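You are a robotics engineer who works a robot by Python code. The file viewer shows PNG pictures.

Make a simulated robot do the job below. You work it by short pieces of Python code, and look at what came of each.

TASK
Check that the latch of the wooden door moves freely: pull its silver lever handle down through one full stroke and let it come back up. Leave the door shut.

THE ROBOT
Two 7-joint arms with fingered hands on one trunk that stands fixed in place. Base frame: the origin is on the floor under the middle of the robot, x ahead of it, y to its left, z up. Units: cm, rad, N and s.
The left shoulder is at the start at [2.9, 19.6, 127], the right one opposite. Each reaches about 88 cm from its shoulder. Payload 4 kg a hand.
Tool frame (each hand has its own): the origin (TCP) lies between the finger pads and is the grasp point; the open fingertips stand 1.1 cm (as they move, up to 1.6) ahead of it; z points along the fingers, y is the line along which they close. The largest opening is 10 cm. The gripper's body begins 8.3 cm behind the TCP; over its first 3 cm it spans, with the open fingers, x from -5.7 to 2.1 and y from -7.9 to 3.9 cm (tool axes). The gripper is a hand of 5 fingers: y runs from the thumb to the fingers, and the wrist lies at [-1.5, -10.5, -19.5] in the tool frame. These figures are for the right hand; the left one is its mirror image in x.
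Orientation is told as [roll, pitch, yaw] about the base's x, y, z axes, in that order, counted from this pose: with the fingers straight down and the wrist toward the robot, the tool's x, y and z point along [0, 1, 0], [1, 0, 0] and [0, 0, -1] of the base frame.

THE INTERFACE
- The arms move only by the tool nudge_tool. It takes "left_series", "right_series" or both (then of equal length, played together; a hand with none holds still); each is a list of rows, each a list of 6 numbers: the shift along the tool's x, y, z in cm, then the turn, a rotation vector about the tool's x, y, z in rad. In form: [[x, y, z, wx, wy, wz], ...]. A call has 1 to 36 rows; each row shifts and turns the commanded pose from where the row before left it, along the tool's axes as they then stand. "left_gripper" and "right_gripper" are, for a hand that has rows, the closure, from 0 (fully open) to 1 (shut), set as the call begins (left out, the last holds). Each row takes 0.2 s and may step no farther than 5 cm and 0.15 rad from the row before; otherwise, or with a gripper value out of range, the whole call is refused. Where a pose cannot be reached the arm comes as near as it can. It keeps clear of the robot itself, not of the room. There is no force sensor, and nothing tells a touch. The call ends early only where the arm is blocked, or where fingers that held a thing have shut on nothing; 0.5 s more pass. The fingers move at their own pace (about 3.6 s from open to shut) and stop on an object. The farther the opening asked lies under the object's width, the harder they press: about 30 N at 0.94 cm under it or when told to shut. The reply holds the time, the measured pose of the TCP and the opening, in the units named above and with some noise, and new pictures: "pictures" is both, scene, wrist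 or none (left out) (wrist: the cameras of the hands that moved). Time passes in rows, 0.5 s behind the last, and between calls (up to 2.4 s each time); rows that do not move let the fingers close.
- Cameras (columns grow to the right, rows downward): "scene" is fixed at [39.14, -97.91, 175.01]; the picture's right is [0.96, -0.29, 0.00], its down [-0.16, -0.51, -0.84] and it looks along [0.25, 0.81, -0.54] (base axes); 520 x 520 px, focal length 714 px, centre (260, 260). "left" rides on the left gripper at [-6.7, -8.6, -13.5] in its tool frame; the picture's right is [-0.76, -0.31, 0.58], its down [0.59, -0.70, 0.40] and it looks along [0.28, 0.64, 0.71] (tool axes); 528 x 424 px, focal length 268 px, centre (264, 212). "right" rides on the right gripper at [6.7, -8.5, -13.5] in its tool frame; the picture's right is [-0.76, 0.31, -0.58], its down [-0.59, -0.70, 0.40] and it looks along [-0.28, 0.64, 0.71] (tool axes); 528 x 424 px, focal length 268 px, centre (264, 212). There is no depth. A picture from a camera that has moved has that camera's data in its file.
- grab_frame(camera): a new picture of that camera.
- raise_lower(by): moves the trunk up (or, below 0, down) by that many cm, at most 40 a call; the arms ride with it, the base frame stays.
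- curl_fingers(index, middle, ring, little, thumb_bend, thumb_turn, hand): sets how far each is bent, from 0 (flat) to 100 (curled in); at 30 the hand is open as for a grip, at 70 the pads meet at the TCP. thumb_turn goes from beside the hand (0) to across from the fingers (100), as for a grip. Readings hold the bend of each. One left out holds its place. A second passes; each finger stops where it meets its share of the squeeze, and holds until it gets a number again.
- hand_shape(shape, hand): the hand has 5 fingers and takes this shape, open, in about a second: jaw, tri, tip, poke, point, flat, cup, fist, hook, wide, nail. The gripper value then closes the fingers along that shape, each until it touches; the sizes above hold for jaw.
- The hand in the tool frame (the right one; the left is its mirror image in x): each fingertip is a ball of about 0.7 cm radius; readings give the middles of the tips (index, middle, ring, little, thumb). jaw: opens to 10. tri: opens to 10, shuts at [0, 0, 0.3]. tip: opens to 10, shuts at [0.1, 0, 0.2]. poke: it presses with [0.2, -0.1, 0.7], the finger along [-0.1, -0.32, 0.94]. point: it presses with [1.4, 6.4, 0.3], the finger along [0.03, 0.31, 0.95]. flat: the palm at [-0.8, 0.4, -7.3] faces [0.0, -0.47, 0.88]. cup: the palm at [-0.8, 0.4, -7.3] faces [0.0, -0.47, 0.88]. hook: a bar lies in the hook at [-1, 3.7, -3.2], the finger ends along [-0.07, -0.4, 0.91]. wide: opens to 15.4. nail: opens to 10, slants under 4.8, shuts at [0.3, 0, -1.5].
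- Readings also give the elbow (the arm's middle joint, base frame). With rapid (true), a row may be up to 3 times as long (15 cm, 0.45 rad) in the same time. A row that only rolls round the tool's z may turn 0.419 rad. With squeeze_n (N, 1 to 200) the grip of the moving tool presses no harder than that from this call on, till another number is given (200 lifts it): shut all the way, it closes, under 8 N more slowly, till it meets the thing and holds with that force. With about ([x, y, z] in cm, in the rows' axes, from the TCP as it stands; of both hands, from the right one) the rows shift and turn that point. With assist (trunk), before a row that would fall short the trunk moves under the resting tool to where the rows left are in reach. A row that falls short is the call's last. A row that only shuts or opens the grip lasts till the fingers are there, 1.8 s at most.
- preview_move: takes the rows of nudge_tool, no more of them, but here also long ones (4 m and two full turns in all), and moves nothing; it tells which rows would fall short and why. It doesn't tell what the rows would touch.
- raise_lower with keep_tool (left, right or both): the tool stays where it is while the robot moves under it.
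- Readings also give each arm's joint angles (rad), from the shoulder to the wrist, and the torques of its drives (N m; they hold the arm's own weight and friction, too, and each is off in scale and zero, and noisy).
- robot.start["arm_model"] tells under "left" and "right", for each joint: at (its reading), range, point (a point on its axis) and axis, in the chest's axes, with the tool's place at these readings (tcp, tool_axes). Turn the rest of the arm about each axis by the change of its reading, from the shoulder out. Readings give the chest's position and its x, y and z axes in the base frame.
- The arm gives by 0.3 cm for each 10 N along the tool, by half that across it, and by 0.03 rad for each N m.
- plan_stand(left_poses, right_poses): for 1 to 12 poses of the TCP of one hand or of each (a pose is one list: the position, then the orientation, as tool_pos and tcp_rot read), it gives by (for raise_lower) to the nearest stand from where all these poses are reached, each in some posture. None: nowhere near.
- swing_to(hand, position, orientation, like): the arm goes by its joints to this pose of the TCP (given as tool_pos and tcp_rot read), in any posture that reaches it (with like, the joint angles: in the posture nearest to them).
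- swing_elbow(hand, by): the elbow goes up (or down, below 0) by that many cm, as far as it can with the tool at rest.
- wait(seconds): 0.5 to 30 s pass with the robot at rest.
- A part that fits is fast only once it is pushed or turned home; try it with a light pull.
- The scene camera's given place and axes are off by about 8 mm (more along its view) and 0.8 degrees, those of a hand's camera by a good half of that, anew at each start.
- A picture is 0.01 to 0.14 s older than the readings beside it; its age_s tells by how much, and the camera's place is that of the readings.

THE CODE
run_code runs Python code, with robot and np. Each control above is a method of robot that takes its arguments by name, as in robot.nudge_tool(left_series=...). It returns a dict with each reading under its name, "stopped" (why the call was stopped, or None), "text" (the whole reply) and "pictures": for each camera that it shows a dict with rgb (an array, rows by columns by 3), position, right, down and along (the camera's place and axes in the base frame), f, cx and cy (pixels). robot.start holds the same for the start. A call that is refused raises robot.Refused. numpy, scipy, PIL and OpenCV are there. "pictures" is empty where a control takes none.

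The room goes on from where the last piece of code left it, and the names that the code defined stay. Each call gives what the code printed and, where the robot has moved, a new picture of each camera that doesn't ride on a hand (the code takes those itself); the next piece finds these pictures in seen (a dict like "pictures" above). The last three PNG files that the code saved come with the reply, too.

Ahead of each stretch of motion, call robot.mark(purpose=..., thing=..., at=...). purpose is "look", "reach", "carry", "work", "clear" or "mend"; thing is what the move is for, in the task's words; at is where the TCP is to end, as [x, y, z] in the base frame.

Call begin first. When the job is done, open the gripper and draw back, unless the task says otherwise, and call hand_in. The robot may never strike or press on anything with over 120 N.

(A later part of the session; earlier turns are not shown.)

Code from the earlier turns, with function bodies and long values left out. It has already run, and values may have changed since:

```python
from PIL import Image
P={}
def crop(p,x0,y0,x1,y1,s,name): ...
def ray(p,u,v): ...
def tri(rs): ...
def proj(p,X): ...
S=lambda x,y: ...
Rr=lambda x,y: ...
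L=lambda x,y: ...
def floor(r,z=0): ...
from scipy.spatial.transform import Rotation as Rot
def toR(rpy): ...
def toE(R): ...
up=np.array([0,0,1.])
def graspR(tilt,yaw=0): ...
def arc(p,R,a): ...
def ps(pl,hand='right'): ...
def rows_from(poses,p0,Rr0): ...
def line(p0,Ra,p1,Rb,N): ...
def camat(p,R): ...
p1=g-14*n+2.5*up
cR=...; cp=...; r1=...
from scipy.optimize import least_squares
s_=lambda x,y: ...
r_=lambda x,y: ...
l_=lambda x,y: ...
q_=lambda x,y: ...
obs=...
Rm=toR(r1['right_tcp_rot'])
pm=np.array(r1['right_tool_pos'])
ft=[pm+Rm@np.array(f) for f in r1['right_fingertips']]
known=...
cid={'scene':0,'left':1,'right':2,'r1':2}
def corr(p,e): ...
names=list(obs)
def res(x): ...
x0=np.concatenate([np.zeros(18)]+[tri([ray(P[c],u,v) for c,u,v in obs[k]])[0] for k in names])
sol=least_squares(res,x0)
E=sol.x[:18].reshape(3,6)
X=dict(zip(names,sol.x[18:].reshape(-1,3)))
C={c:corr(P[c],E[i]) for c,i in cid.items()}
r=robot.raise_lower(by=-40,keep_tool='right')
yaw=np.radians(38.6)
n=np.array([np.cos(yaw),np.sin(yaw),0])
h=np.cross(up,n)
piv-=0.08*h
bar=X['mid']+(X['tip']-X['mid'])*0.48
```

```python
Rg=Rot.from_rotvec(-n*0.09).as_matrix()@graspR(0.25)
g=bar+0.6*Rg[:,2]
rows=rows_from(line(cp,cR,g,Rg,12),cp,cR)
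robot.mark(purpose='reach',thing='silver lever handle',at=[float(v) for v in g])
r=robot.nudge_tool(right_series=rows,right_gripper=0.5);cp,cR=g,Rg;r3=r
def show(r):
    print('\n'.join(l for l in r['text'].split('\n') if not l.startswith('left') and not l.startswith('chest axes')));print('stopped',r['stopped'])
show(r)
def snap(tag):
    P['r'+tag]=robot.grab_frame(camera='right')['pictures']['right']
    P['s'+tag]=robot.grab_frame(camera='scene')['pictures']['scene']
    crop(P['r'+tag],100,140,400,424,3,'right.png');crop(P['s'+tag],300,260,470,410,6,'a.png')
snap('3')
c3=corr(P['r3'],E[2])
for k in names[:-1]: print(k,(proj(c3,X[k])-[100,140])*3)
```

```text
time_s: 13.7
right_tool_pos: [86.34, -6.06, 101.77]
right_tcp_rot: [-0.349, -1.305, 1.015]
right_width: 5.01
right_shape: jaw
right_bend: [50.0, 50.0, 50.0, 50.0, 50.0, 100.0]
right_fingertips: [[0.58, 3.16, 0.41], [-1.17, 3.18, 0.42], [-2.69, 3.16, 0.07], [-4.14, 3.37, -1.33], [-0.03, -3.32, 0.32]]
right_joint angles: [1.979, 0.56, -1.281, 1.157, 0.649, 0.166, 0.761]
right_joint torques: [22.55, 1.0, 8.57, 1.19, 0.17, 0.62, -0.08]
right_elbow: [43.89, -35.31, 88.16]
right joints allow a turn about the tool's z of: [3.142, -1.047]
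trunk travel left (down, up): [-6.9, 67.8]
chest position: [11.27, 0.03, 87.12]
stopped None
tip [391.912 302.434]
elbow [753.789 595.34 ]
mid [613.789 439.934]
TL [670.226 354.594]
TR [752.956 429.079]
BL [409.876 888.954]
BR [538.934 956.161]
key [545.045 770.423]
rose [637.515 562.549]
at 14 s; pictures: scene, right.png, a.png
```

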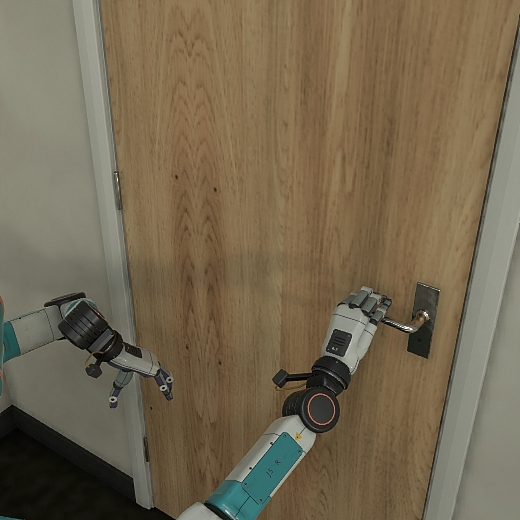

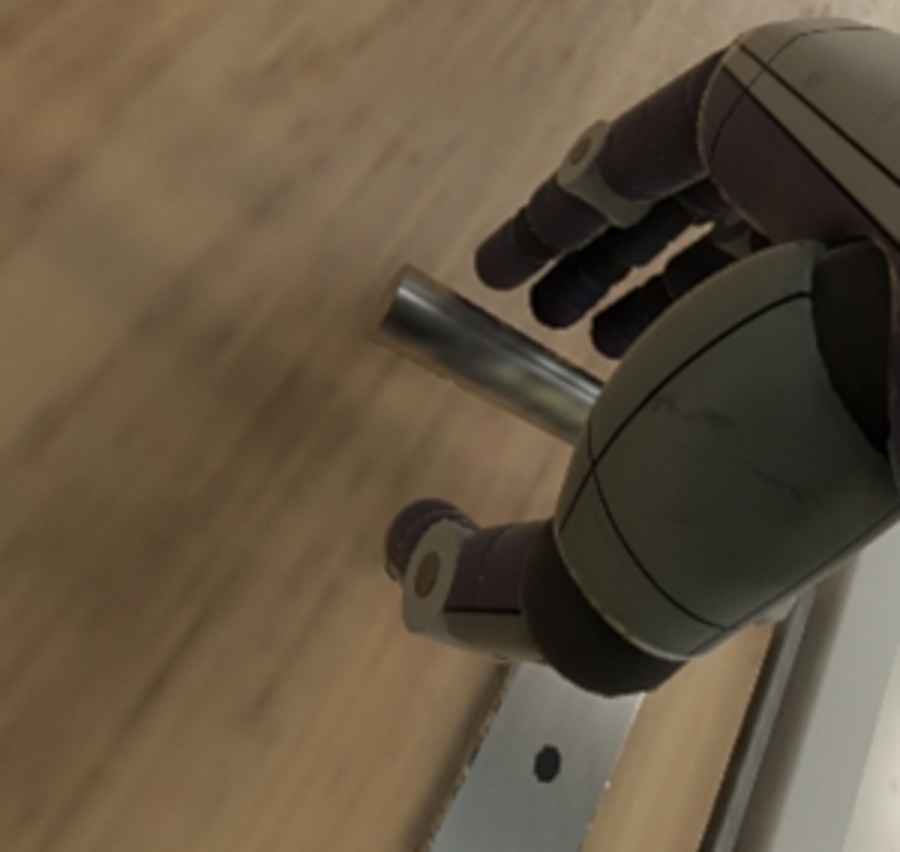

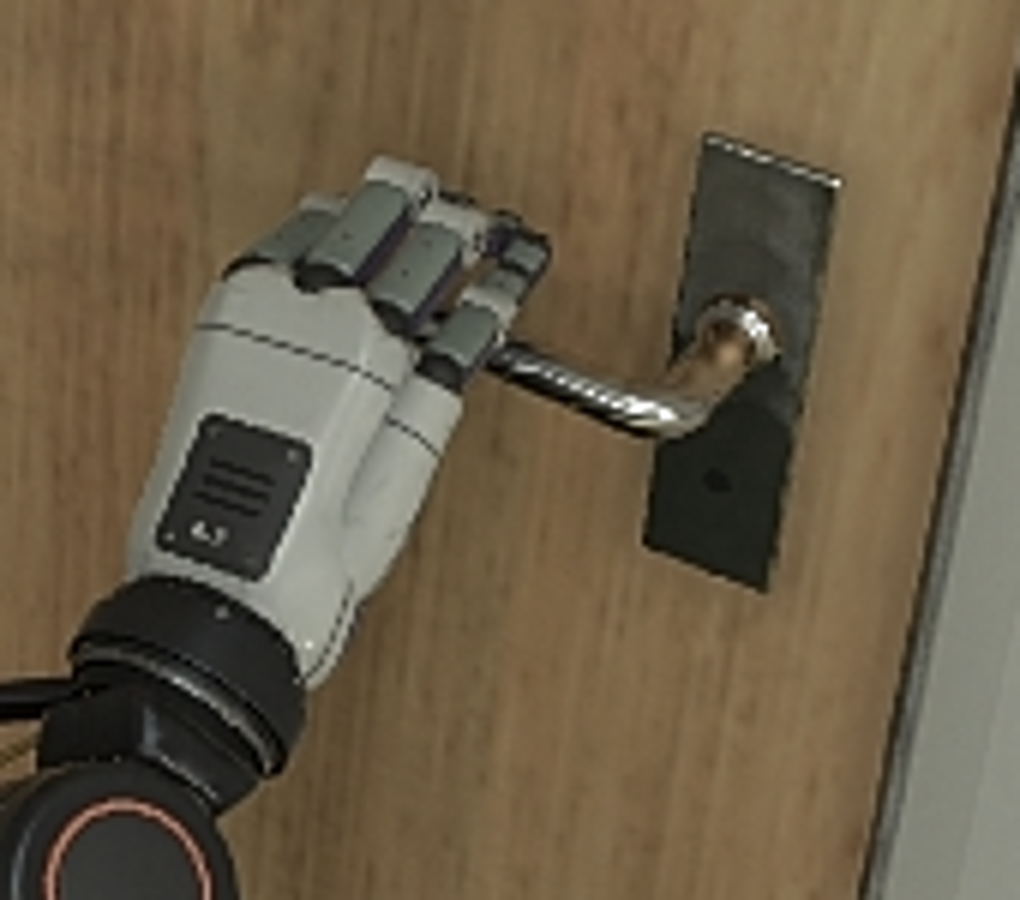

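```python
print(g)
robot.mark(purpose='reach',thing='silver lever handle',at=[float(v) for v in g])
r=robot.nudge_tool(right_series=[[0,0,0,0,0,0]],right_gripper=1.0);r4=r
show(r);snap('4')
```

```text
[ 86.567  -6.174 101.775]
time_s: 16.6
right_tool_pos: [86.7, -5.98, 101.6]
right_tcp_rot: [-0.358, -1.303, 1.023]
right_width: 0.5
right_shape: jaw
right_bend: [67.0, 70.0, 68.0, 69.0, 70.0, 100.0]
right_fingertips: [[0.79, 1.1, 0.23], [-1.01, 0.78, 0.26], [-2.84, 1.07, -0.12], [-4.24, 1.16, -1.23], [0.04, -0.55, 0.22]]
right_joint angles: [1.986, 0.555, -1.293, 1.143, 0.648, 0.173, 0.766]
right_joint torques: [23.02, 0.59, 8.32, 1.63, 0.28, 0.99, 0.09]
right_elbow: [43.73, -35.16, 88.41]
right joints allow a turn about the tool's z of: [3.142, -1.047]
trunk travel left (down, up): [-6.9, 67.8]
chest position: [11.32, 0.06, 87.11]
stopped None
at 17 s; pictures: scene, right.png, a.png
```

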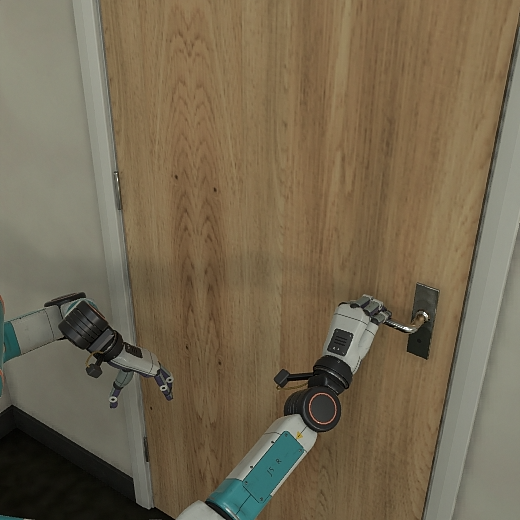

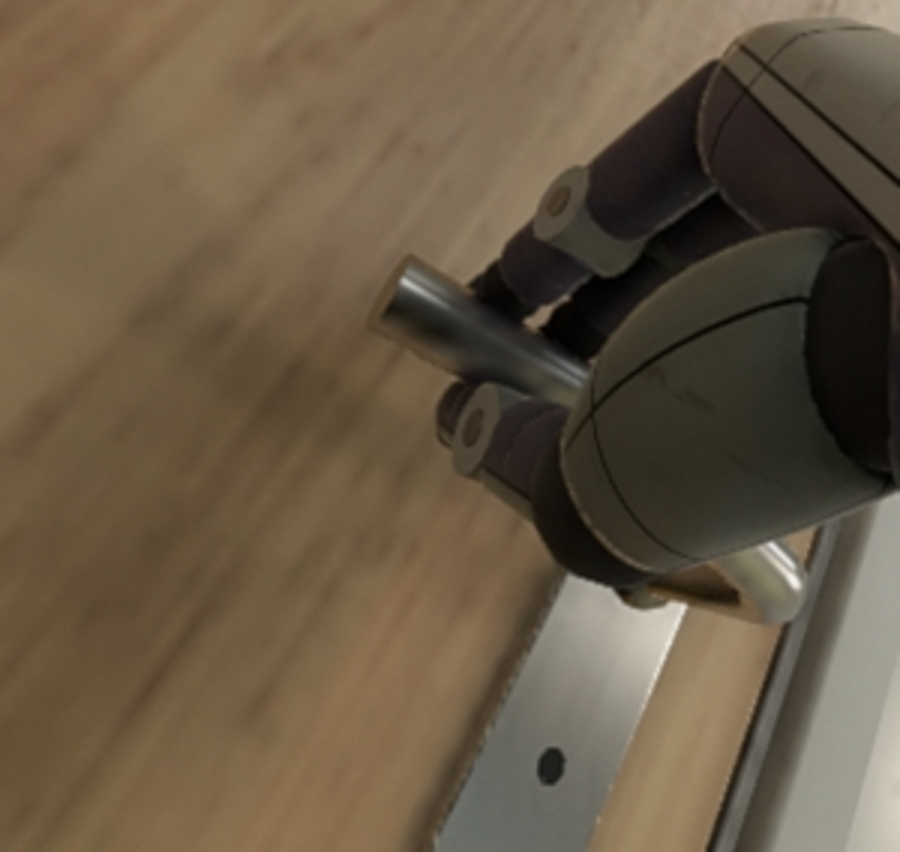

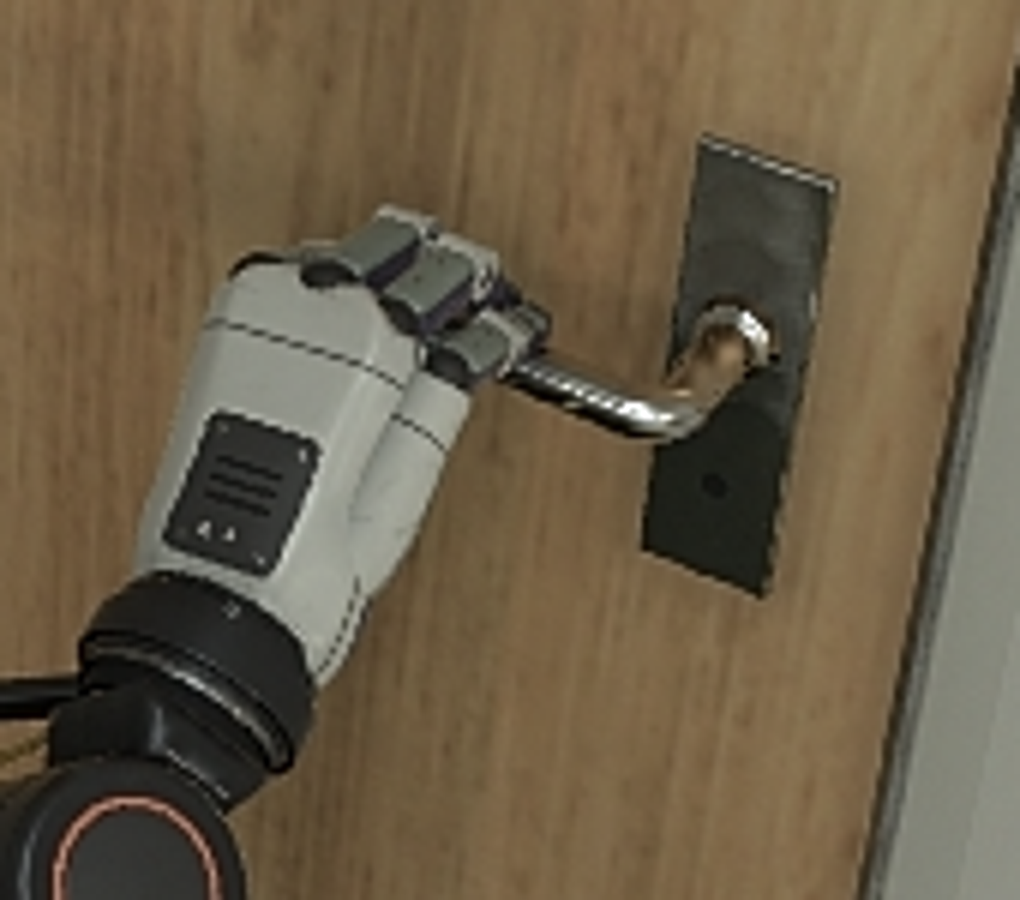

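```python
import cv2
def tool(r): return np.array(r['right_tool_pos']),toR(r['right_tcp_rot'])
def onx(c,u,v,r,x):
    p,R=tool(r);o,d=ray(c,u,v);o=R.T@(o-p);d=R.T@d
    return o+d*(x-o[0])/d[0]
c4=corr(P['r4'],E[2]);cs=C['scene']
for nm,(u,v),xs in [('PIPdisc',(560,203),[1.5,1.8,2.1]),('PIPc',(590,225),[.8,1.,1.2]),('DIP',(520,283),[.7,.9,1.1]),('MCP',(735,125),[1,1.3,1.6]),('thIP',(475,428),[.8,1.1,1.4]),('bartip',(387,293),[2.8,3,3.2])]:
    print(nm,[onx(c4,100+u/3,140+v/3,r4,x) for x in xs])
for nm,(u,v),xs in [('idxPIP',(335,268),[1]),('midPIP',(408,235),[-1.1,-.8]),('ringPIP',(468,268),[-2.8,-3]),('litPIP',(505,342),[-4.4,-4.7]),('midMCP',(328,280),[-.6])]:
    print(nm,[onx(cs,300+u/6,260+v/6,r4,x) for x in xs])
p,R=tool(r4)
Y,e=tri([ray(c4,100+590/3,140+225/3),ray(cs,300+335/6,260+268/6)]);print('idx PIP',R.T@(Y-p),e)
Y,e=tri([ray(c4,100+735/3,140+125/3),ray(cs,300+258/6,260+280/6)]);print('idx MCP',R.T@(Y-p),e)
def plate_shift(tag):
    a=cv2.cvtColor(P['scene']['rgb'],cv2.COLOR_RGB2GRAY).astype(np.float32)[275:305,408:446]
    b=cv2.cvtColor(P[tag]['rgb'],cv2.COLOR_RGB2GRAY).astype(np.float32)[275:305,408:446]
    W=np.eye(2,3,dtype=np.float32);cc,W=cv2.findTransformECC(a,b,W,cv2.MOTION_TRANSLATION)
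    J=proj(cs,X['TL']-n)-proj(cs,X['TL']);return round(float(W[:,2]@J/(J@J)),2),W[:,2],round(cc,3)
print('door out cm',plate_shift('s3'),plate_shift('s4'))
print([R.T@(X[k]-0.2*n-p) for k in ['tip','mid','elbow']])
```

```text
PIPdisc [array([ 1.5  ,  2.244, -3.096]), array([ 1.8  ,  1.662, -3.668]), array([ 2.1  ,  1.08 , -4.241])]
PIPc [array([ 0.8  ,  2.157, -3.22 ]), array([ 1.   ,  1.817, -3.553]), array([ 1.2  ,  1.477, -3.885])]
DIP [array([ 0.7  ,  1.729, -1.066]), array([ 0.9  ,  1.409, -1.464]), array([ 1.1  ,  1.088, -1.863])]
MCP [array([ 1.   ,  2.222, -6.876]), array([ 1.3  ,  1.691, -7.203]), array([ 1.6  ,  1.161, -7.53 ])]
thIP [array([ 0.8  , -1.853, -1.542]), array([ 1.1  , -2.162, -2.125]), array([ 1.4  , -2.471, -2.709])]
bartip [array([2.8  , 0.492, 0.185]), array([ 3.   ,  0.065, -0.486]), array([ 3.2  , -0.362, -1.157])]
idxPIP [array([ 1.   ,  1.786, -2.809])]
midPIP [array([-1.1  ,  3.363, -2.783]), array([-0.8  ,  3.103, -2.108])]
ringPIP [array([-2.8  ,  2.69 , -2.235]), array([-3.   ,  2.873, -2.704])]
litPIP [array([-4.4  ,  1.044, -2.716]), array([-4.7  ,  1.339, -3.443])]
midMCP [array([-0.6  ,  2.905, -6.61 ])]
idx PIP [ 0.815  2.019 -3.314] [0.06, 0.06]
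idx MCP [ 1.181  2.33  -6.919] [0.21, 0.21]
door out cm (0.02, array([-0.035,  0.042], dtype=float32), 0.998) (0.19, array([-0.355,  0.606], dtype=float32), 0.966)
[array([ 2.91 , -0.064, -1.011]), array([-2.845,  0.168, -1.093]), array([-8.489, -0.607, -0.21 ])]
at 17 s; pictures: none, as the robot has not moved
```

```python
def pose_at(a,dn):
    p,R=arc(g,Rg,a);return p+dn*n,R
def lever_overlay(tag,angs):
    im=cv2.resize(P['s'+tag]['rgb'][270:420,310:460],None,fx=6,fy=6,interpolation=cv2.INTER_CUBIC).copy()
    for a in angs:
        q=(proj(cs,arc(X['mid'],np.eye(3),np.radians(a))[0])-[310,270])*6
        cv2.circle(im,tuple(int(v) for v in q),3,(255,0,0),-1);cv2.putText(im,str(a),(int(q[0])+5,int(q[1])),0,0.4,(255,255,0))
    Image.fromarray(im).save('a.png')
log=[]
def report(r,tag):
    p,R=tool(r);d=p-cp;rad=arc(g,Rg,ca)[0]-piv;rad-=n*(rad@n);rad/=np.linalg.norm(rad);tan=np.cross(-n,rad)
    print('cmd deg',round(np.degrees(ca),1),'err n,rad,tan',np.array([d@n,d@rad,d@tan]),'rot',Rot.from_matrix(cR.T@R).as_rotvec())
    for k in ['stopped','right_tool_pos','right_width','right_bend','right_fingertips','right_joint angles','right_joint torques']: print(' ',k,r[k])
    snap(tag);print(' door out',plate_shift('s'+tag));lever_overlay(tag,range(0,70,10));log.append((ca,r))
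    crop(P['r'+tag],0,0,528,424,2,'right.png')
def stroke(a1,dn1,N,**kw):
    global cp,cR,ca,cdn
    poses=[]
    for i in range(1,N+1):
        t=i/N;s=t*t*(3-2*t) if N>4 else t
        poses.append(pose_at(ca+(a1-ca)*s,cdn+(dn1-cdn)*min(1,2.5*t)))
    r=robot.nudge_tool(right_series=rows_from(poses,cp,cR),**kw)
    cp,cR=poses[-1];ca,cdn=a1,dn1
    return r
ca,cdn=0,0
robot.mark(purpose='work',thing='silver lever handle',at=[float(v) for v in pose_at(0.45,0.35)[0]])
r=stroke(0.45,0.35,8);report(r,'5')
```

```text
cmd deg 25.8 err n,rad,tan [ 0.155  0.114 -0.041] rot [ 0.004  0.002 -0.001]
  stopped None
  right_tool_pos [87.45, -6.47, 98.07]
  right_width 0.31
  right_bend [66.0, 70.0, 69.0, 70.0, 70.0, 100.0]
  right_fingertips [[0.53, 1.15, 0.27], [-1.15, 0.63, 0.32], [-2.86, 1.04, -0.11], [-4.24, 1.16, -1.23], [-0.12, -0.46, 0.1]]
  right_joint angles [2.037, 0.548, -1.459, 1.026, 0.429, 0.426, 0.648]
  right_joint torques [21.05, -0.11, 6.12, 0.68, 0.05, 0.42, -0.03]
 door out (0.21, array([-0.316,  0.751], dtype=float32), 0.968)
at 19 s; pictures: scene, a.png, right.png
```

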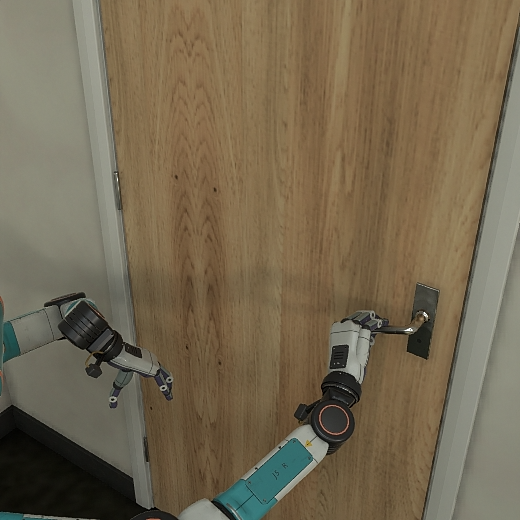

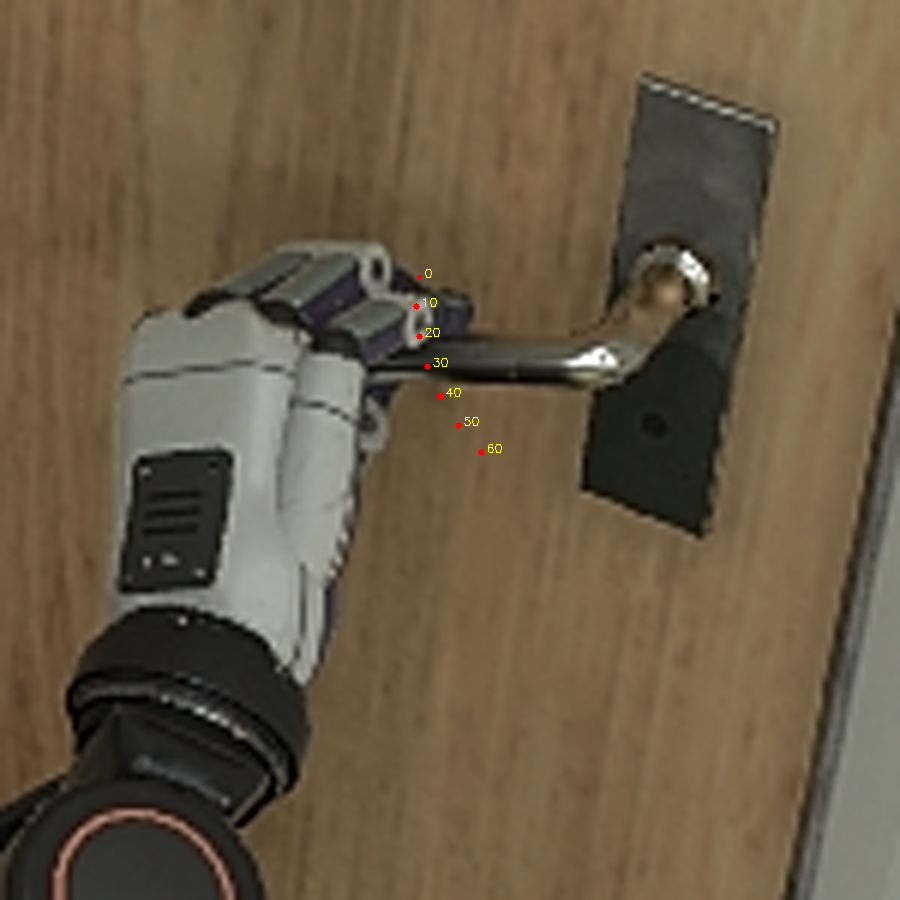

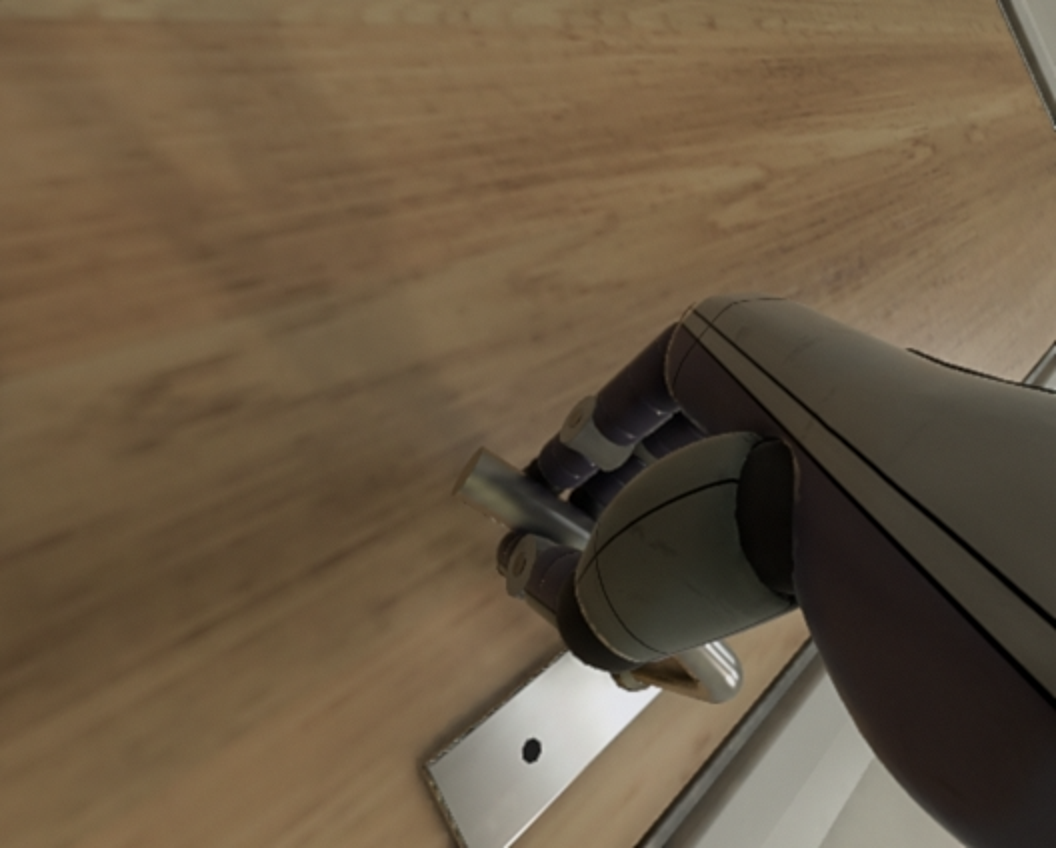

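```python
robot.mark(purpose='work',thing='silver lever handle',at=[float(v) for v in pose_at(0.66,0.6)[0]])
r=stroke(0.66,0.6,4);report(r,'6')
```

```text
cmd deg 37.8 err n,rad,tan [-0.102  0.126 -0.253] rot [-0.     0.004  0.006]
  stopped None
  right_tool_pos [87.96, -7.12, 96.7]
  right_width 0.3
  right_bend [66.0, 71.0, 69.0, 70.0, 70.0, 100.0]
  right_fingertips [[0.53, 1.15, 0.27], [-1.15, 0.63, 0.32], [-2.86, 1.04, -0.11], [-4.23, 1.08, -1.19], [0.04, -0.52, 0.09]]
  right_joint angles [2.051, 0.525, -1.508, 0.937, 0.328, 0.546, 0.576]
  right_joint torques [20.69, -0.06, 5.57, -0.39, 0.05, 0.08, -0.05]
 door out (0.02, array([-0.063,  0.04 ], dtype=float32), 0.992)
at 20 s; pictures: scene, a.png, right.png
```

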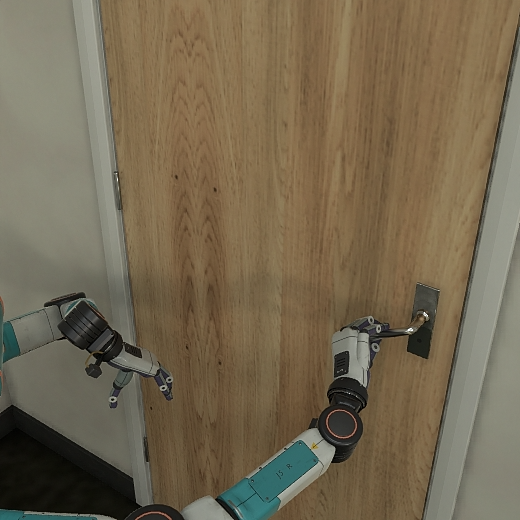

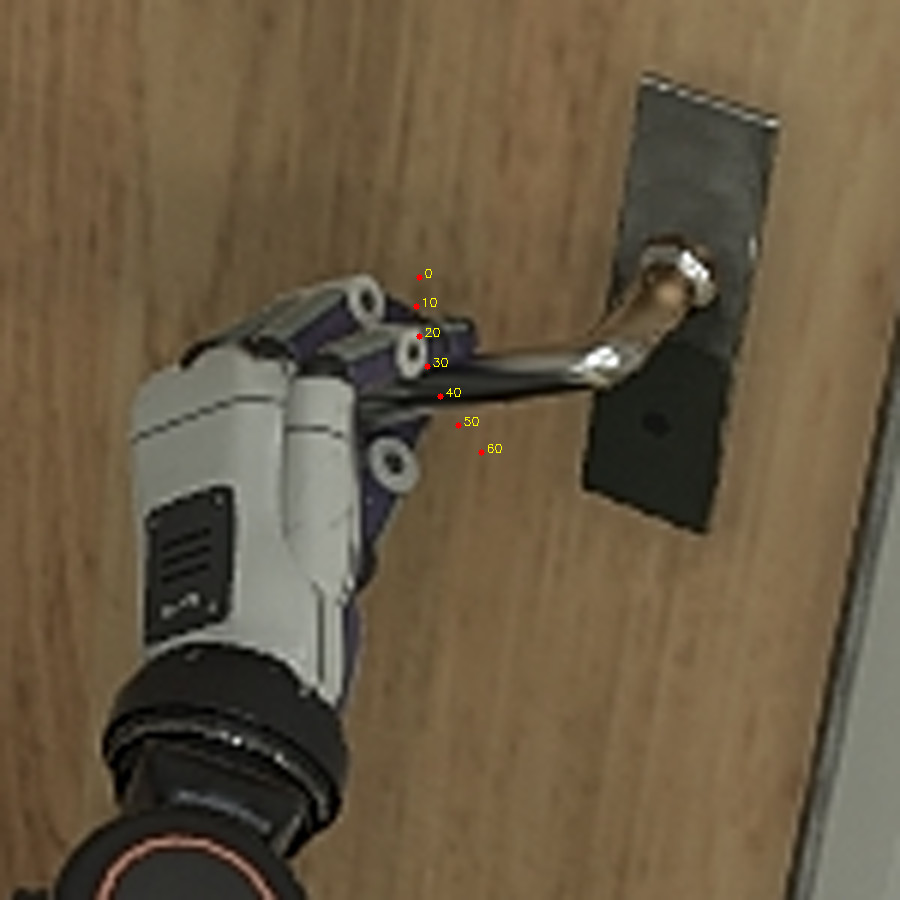

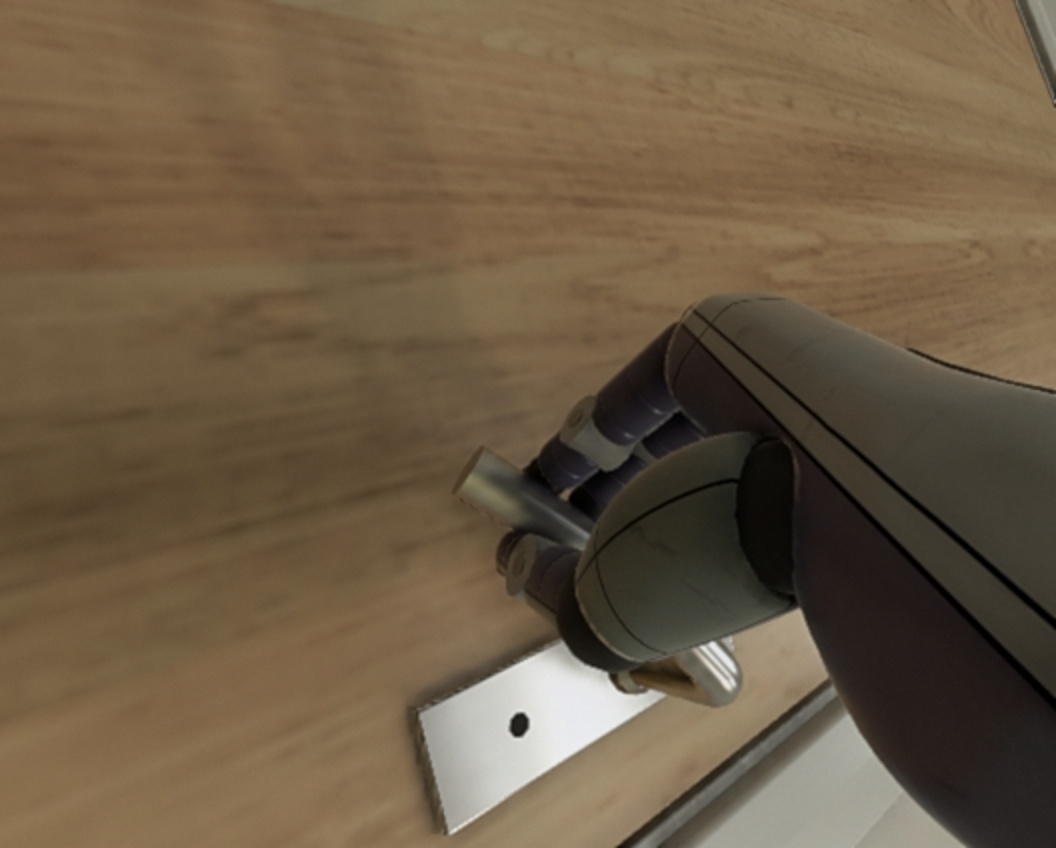

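```python
robot.mark(purpose='work',thing='silver lever handle',at=[float(v) for v in pose_at(0.79,0.6)[0]])
r=stroke(0.79,0.6,3);report(r,'7')
```

```text
cmd deg 45.3 err n,rad,tan [-0.015  0.133 -0.723] rot [-0.006  0.005  0.003]
  stopped None
  right_tool_pos [88.27, -7.37, 96.17]
  right_width 0.37
  right_bend [66.0, 71.0, 70.0, 70.0, 70.0, 100.0]
  right_fingertips [[0.29, 1.23, 0.24], [-1.07, 0.61, 0.23], [-2.72, 0.88, -0.09], [-4.32, 0.9, -1.2], [-0.03, -0.38, 0.11]]
  right_joint angles [2.059, 0.504, -1.532, 0.871, 0.265, 0.625, 0.522]
  right_joint torques [17.68, 2.55, 4.38, -1.41, -0.27, -0.7, -0.02]
 door out (0.05, array([-0.09 ,  0.142], dtype=float32), 0.986)
at 21 s; pictures: scene, a.png, right.png
```

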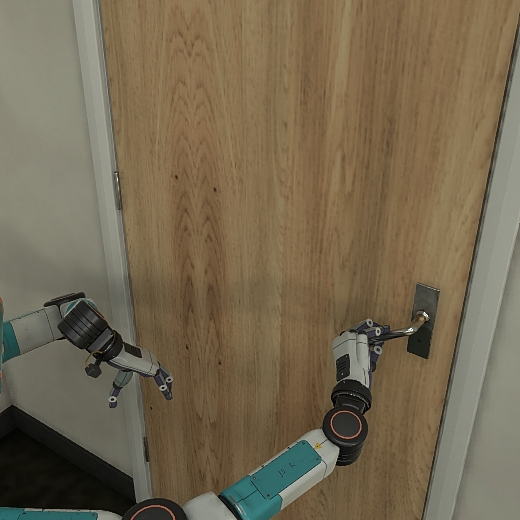

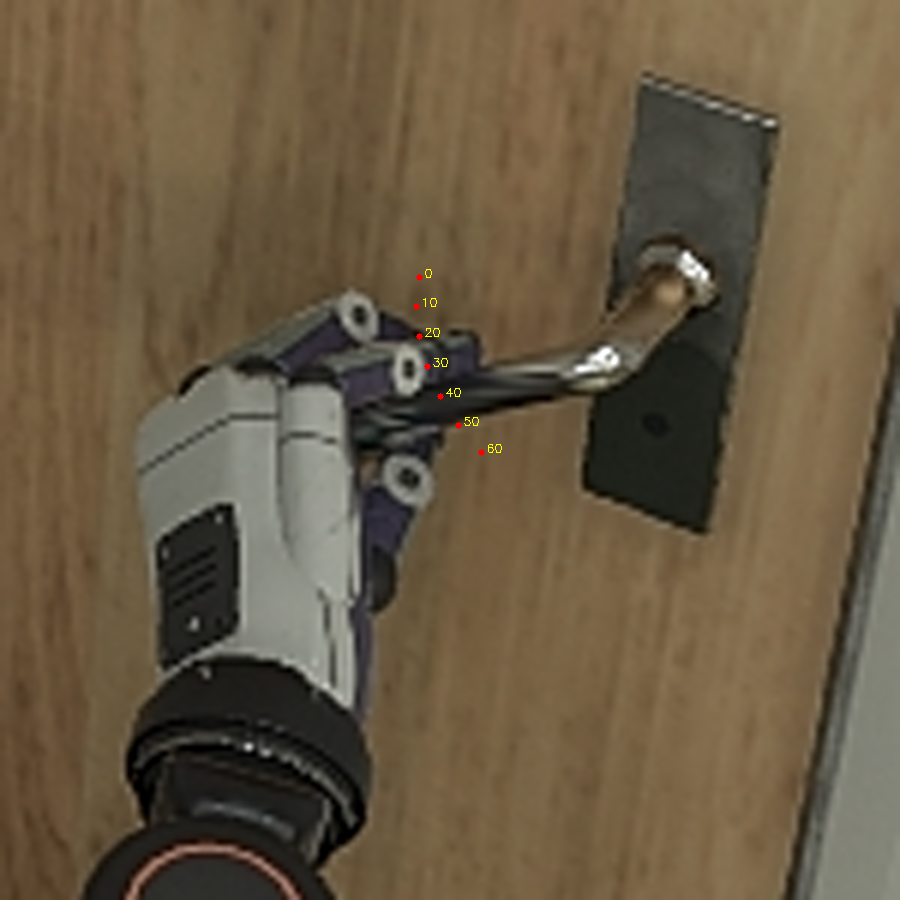

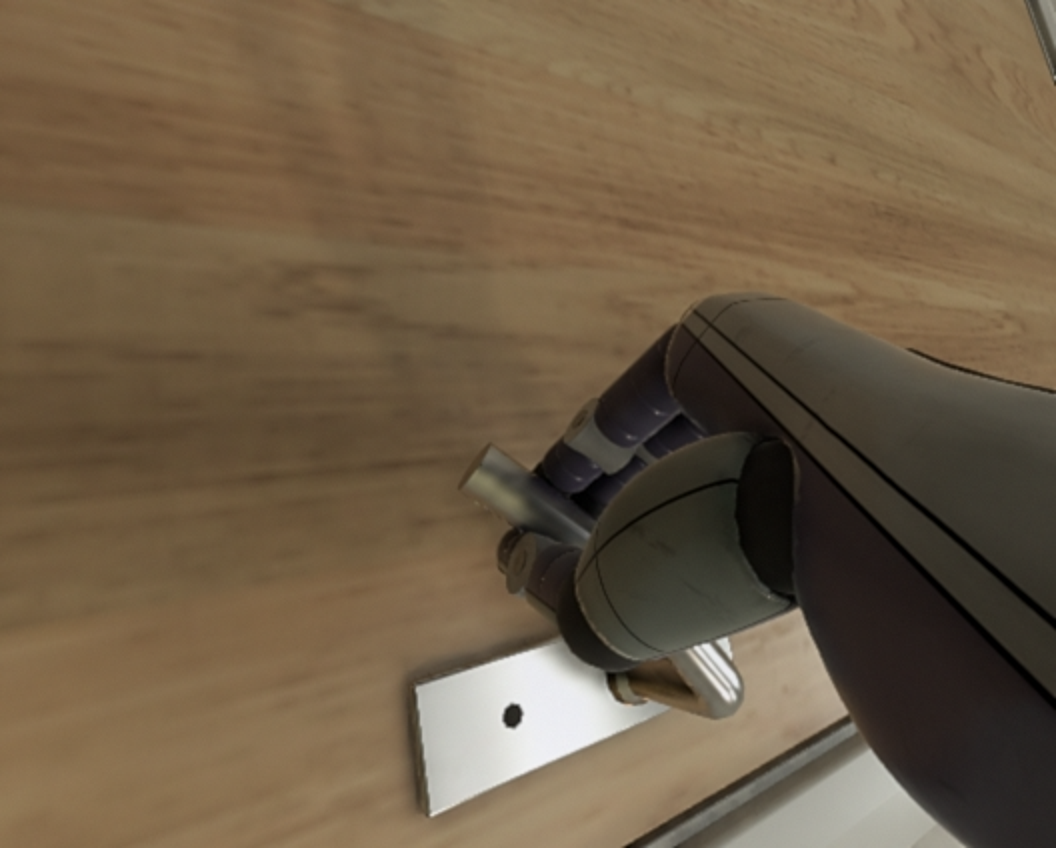

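```python
def tipang(tag,u,v,out):
    c=corr(P['r'+tag],E[2]);o,d=ray(c,u,v);Y=o+d*((X['tip']@n-out-o@n)/(d@n));w=Y-piv
    return round(np.degrees(np.arctan2(-w[2],w@h)),1),round(np.hypot(w[2],w@h),2)
print(tipang('3',100+392/3,140+302/3,0),tipang('5',233.5,235.5,.2),tipang('6',233.5,235,.0),tipang('7',237,233,.03))
robot.mark(purpose='work',thing='silver lever handle',at=[float(v) for v in pose_at(0.89,0.6)[0]])
r=stroke(0.89,0.65,3);report(r,'8')
```

```text
(np.float64(1.9), np.float64(11.5)) (np.float64(26.5), np.float64(11.73)) (np.float64(37.0), np.float64(11.57)) (np.float64(42.0), np.float64(11.51))
cmd deg 51.0 err n,rad,tan [ 0.051  0.069 -0.79 ] rot [-0.001  0.009  0.005]
  stopped None
  right_tool_pos [88.73, -7.76, 95.64]
  right_width 0.39
  right_bend [67.0, 74.0, 71.0, 71.0, 79.0, 100.0]
  right_fingertips [[0.68, 1.16, 0.28], [-1.06, 0.11, 0.02], [-2.76, 0.6, -0.11], [-4.17, 1.05, -1.23], [0.04, 0.57, -0.28]]
  right_joint angles [2.07, 0.487, -1.553, 0.82, 0.218, 0.674, 0.487]
  right_joint torques [18.03, 4.27, 4.15, -3.53, -0.21, -1.37, -0.35]
 door out (3.38, array([-8.869,  8.601], dtype=float32), 0.99)
at 22 s; pictures: scene, a.png, right.png
```

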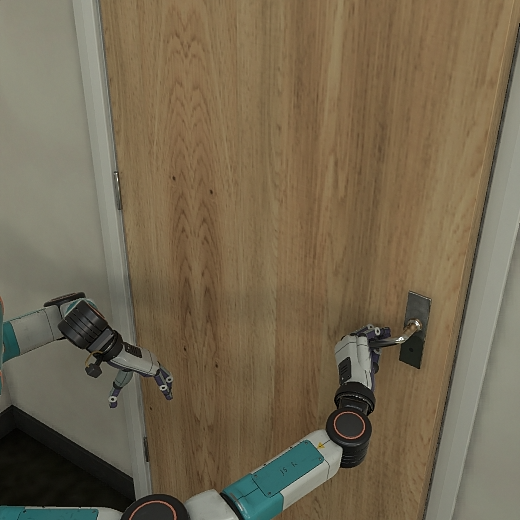

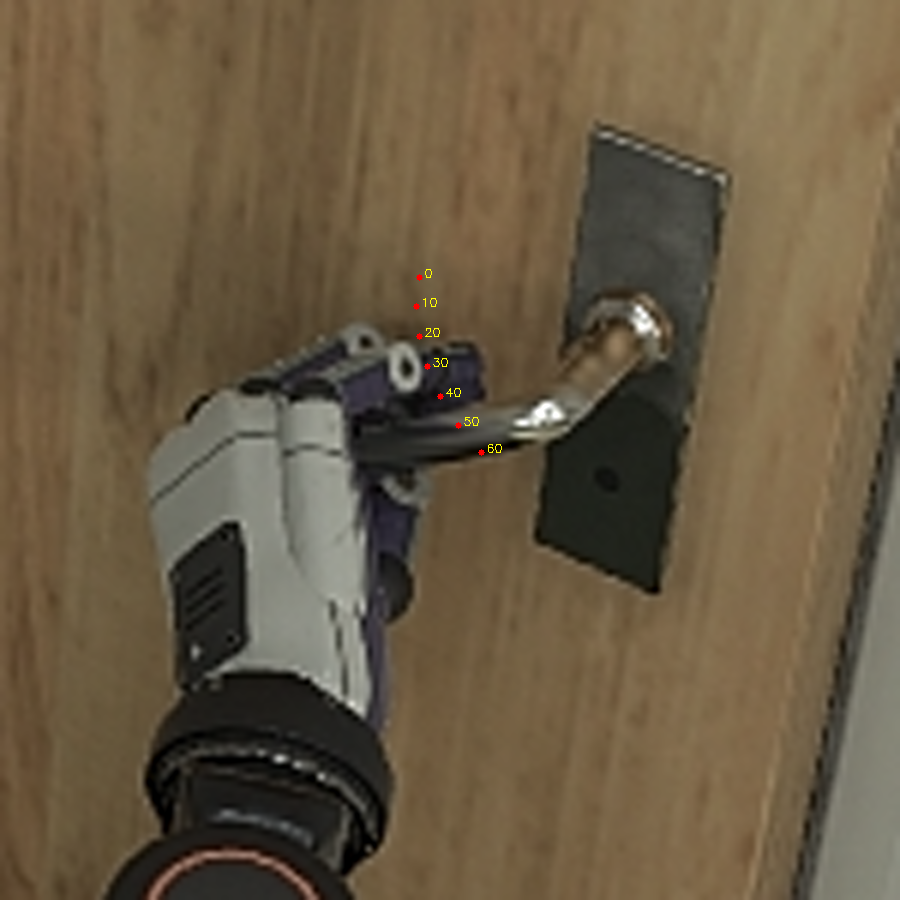

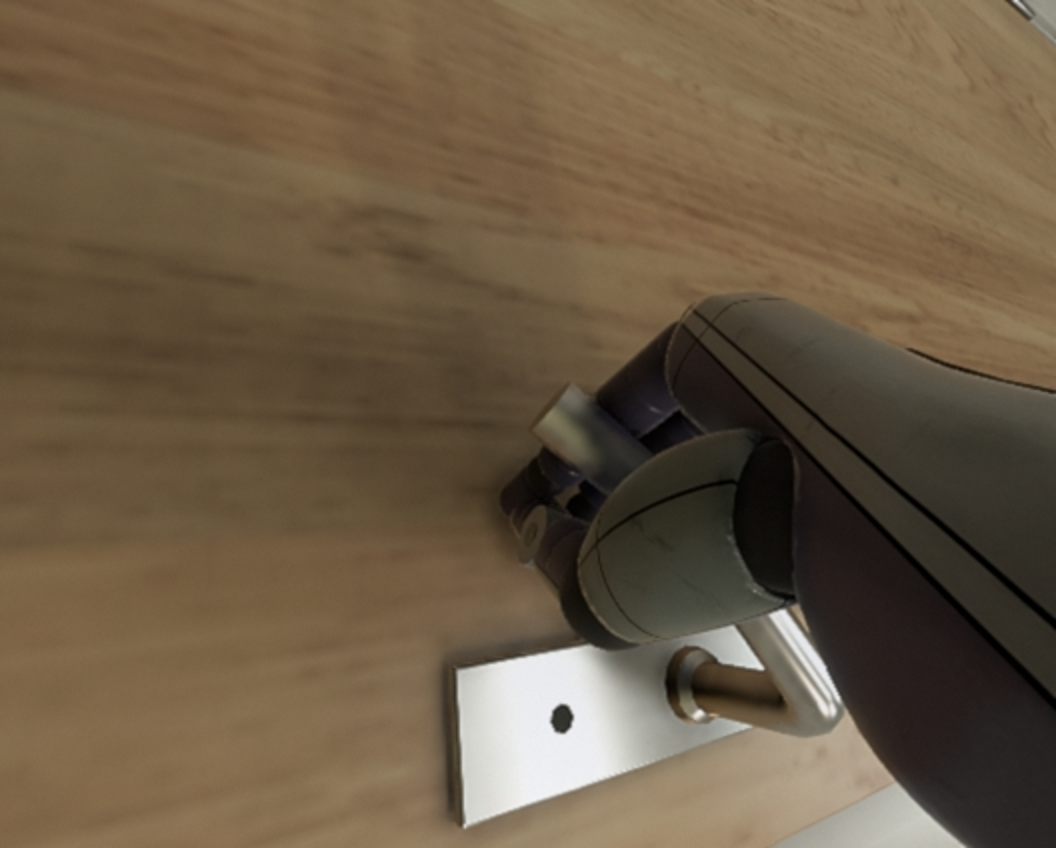

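```python
r8=r
c8=corr(P['r8'],E[2])
K,e=tri([ray(c8,561.5/2,718.5/2),ray(cs,310+607/6,270+479/6)]);d=K-X['key'];print('key shift n,h,z',d@n,d@h,d[2],e)
o,dd=ray(c8,275.5,203);Y=o+dd*((X['tip']@n+(d@n)*0.885-o@n)/(dd@n));w=Y-piv-h*(d@h)
print('tip angle',np.degrees(np.arctan2(-w[2],w@h)),np.hypot(w[2],w@h))
p,R=tool(r8)
print('tip in tool',R.T@(Y-p),'elbow',R.T@(X['elbow']+d-p))
print('fingertips n',[(p+R@np.array(f))@n+0.7 for f in r8['right_fingertips']],'plate n',K@n,'closed',X['key']@n)
for dn in [3.6,4.2,4.8]:
    print(dn,robot.preview_move(right_series=rows_from([pose_at(ca,x) for x in np.linspace(cdn,dn,8)],cp,cR))['text'])
crop(P['r8'],200,150,440,400,4,'b.png')
```

```text
key shift n,h,z -3.30962358292607 0.16727692460658866 -0.013378827043965202 [0.06, 0.06]
tip angle 42.898424252297474 11.745292316770966
tip in tool [ 3.066  0.304 -4.397] elbow [-8.292 -2.147 -3.557]
fingertips n [np.float64(65.75474397355455), np.float64(65.25723809519666), np.float64(65.26426160417392), np.float64(64.29976214733281), np.float64(65.07153645755535)] plate n 65.13833960272144 closed 68.4479631856475
3.6 every row is in reach
right fingertips at the last pose, as now bent (base frame): [[91.0, -5.0, 95.2], [91.6, -6.7, 96.0], [92.0, -7.2, 97.6], [91.4, -7.8, 99.4], [90.8, -6.0, 95.4]]
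4.2 every row is in reach
right fingertips at the last pose, as now bent (base frame): [[91.4, -4.6, 95.3], [92.1, -6.3, 96.0], [92.5, -6.7, 97.7], [91.8, -7.4, 99.4], [91.3, -5.5, 95.4]]
4.8 every row is in reach
right fingertips at the last pose, as now bent (base frame): [[91.9, -4.2, 95.3], [92.5, -5.9, 96.0], [92.9, -6.4, 97.7], [92.3, -7.1, 99.4], [91.7, -5.2, 95.4]]
at 22 s; pictures: scene, b.png
```

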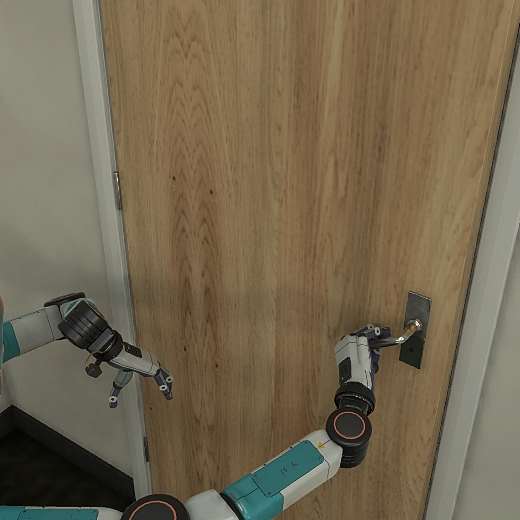

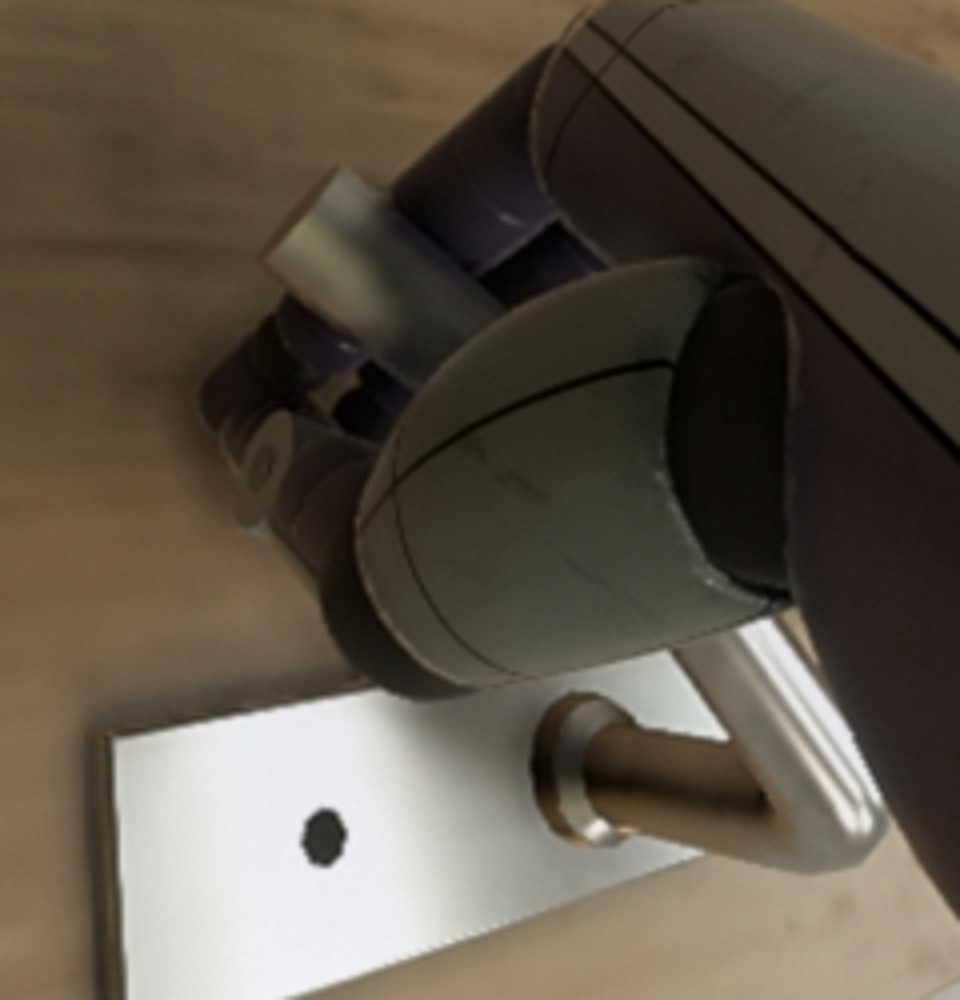

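```python
a1,dn1=0.95,3.9
poses=[]
for i in range(1,10):
    t=i/9;s=t*t*(3-2*t);poses.append(pose_at(ca+(a1-ca)*s,cdn+(dn1-cdn)*s))
robot.mark(purpose='mend',thing='wooden door',at=[float(v) for v in poses[-1][0]])
r=robot.nudge_tool(right_series=rows_from(poses,cp,cR));cp,cR=poses[-1];ca,cdn=a1,dn1
report(r,'9');crop(P['r9'],200,150,440,400,4,'b.png')
```

```text
cmd deg 54.4 err n,rad,tan [-0.203 -0.084 -0.823] rot [0.005 0.011 0.004]
  stopped None
  right_tool_pos [91.35, -6.24, 95.44]
  right_width 0.92
  right_bend [67.0, 71.0, 70.0, 70.0, 75.0, 100.0]
  right_fingertips [[0.68, 1.16, 0.28], [-1.11, 0.54, 0.18], [-2.76, 0.73, 0.02], [-4.35, 0.97, -1.08], [0.01, -0.25, -0.24]]
  right_joint angles [2.077, 0.3, -1.574, 0.49, 0.176, 0.82, 0.49]
  right_joint torques [17.9, 2.96, 2.71, -2.91, -0.5, -1.14, -0.38]
 door out (-0.0, array([0.003, 0.003], dtype=float32), 0.995)
at 25 s; pictures: scene, a.png, right.png, b.png
```

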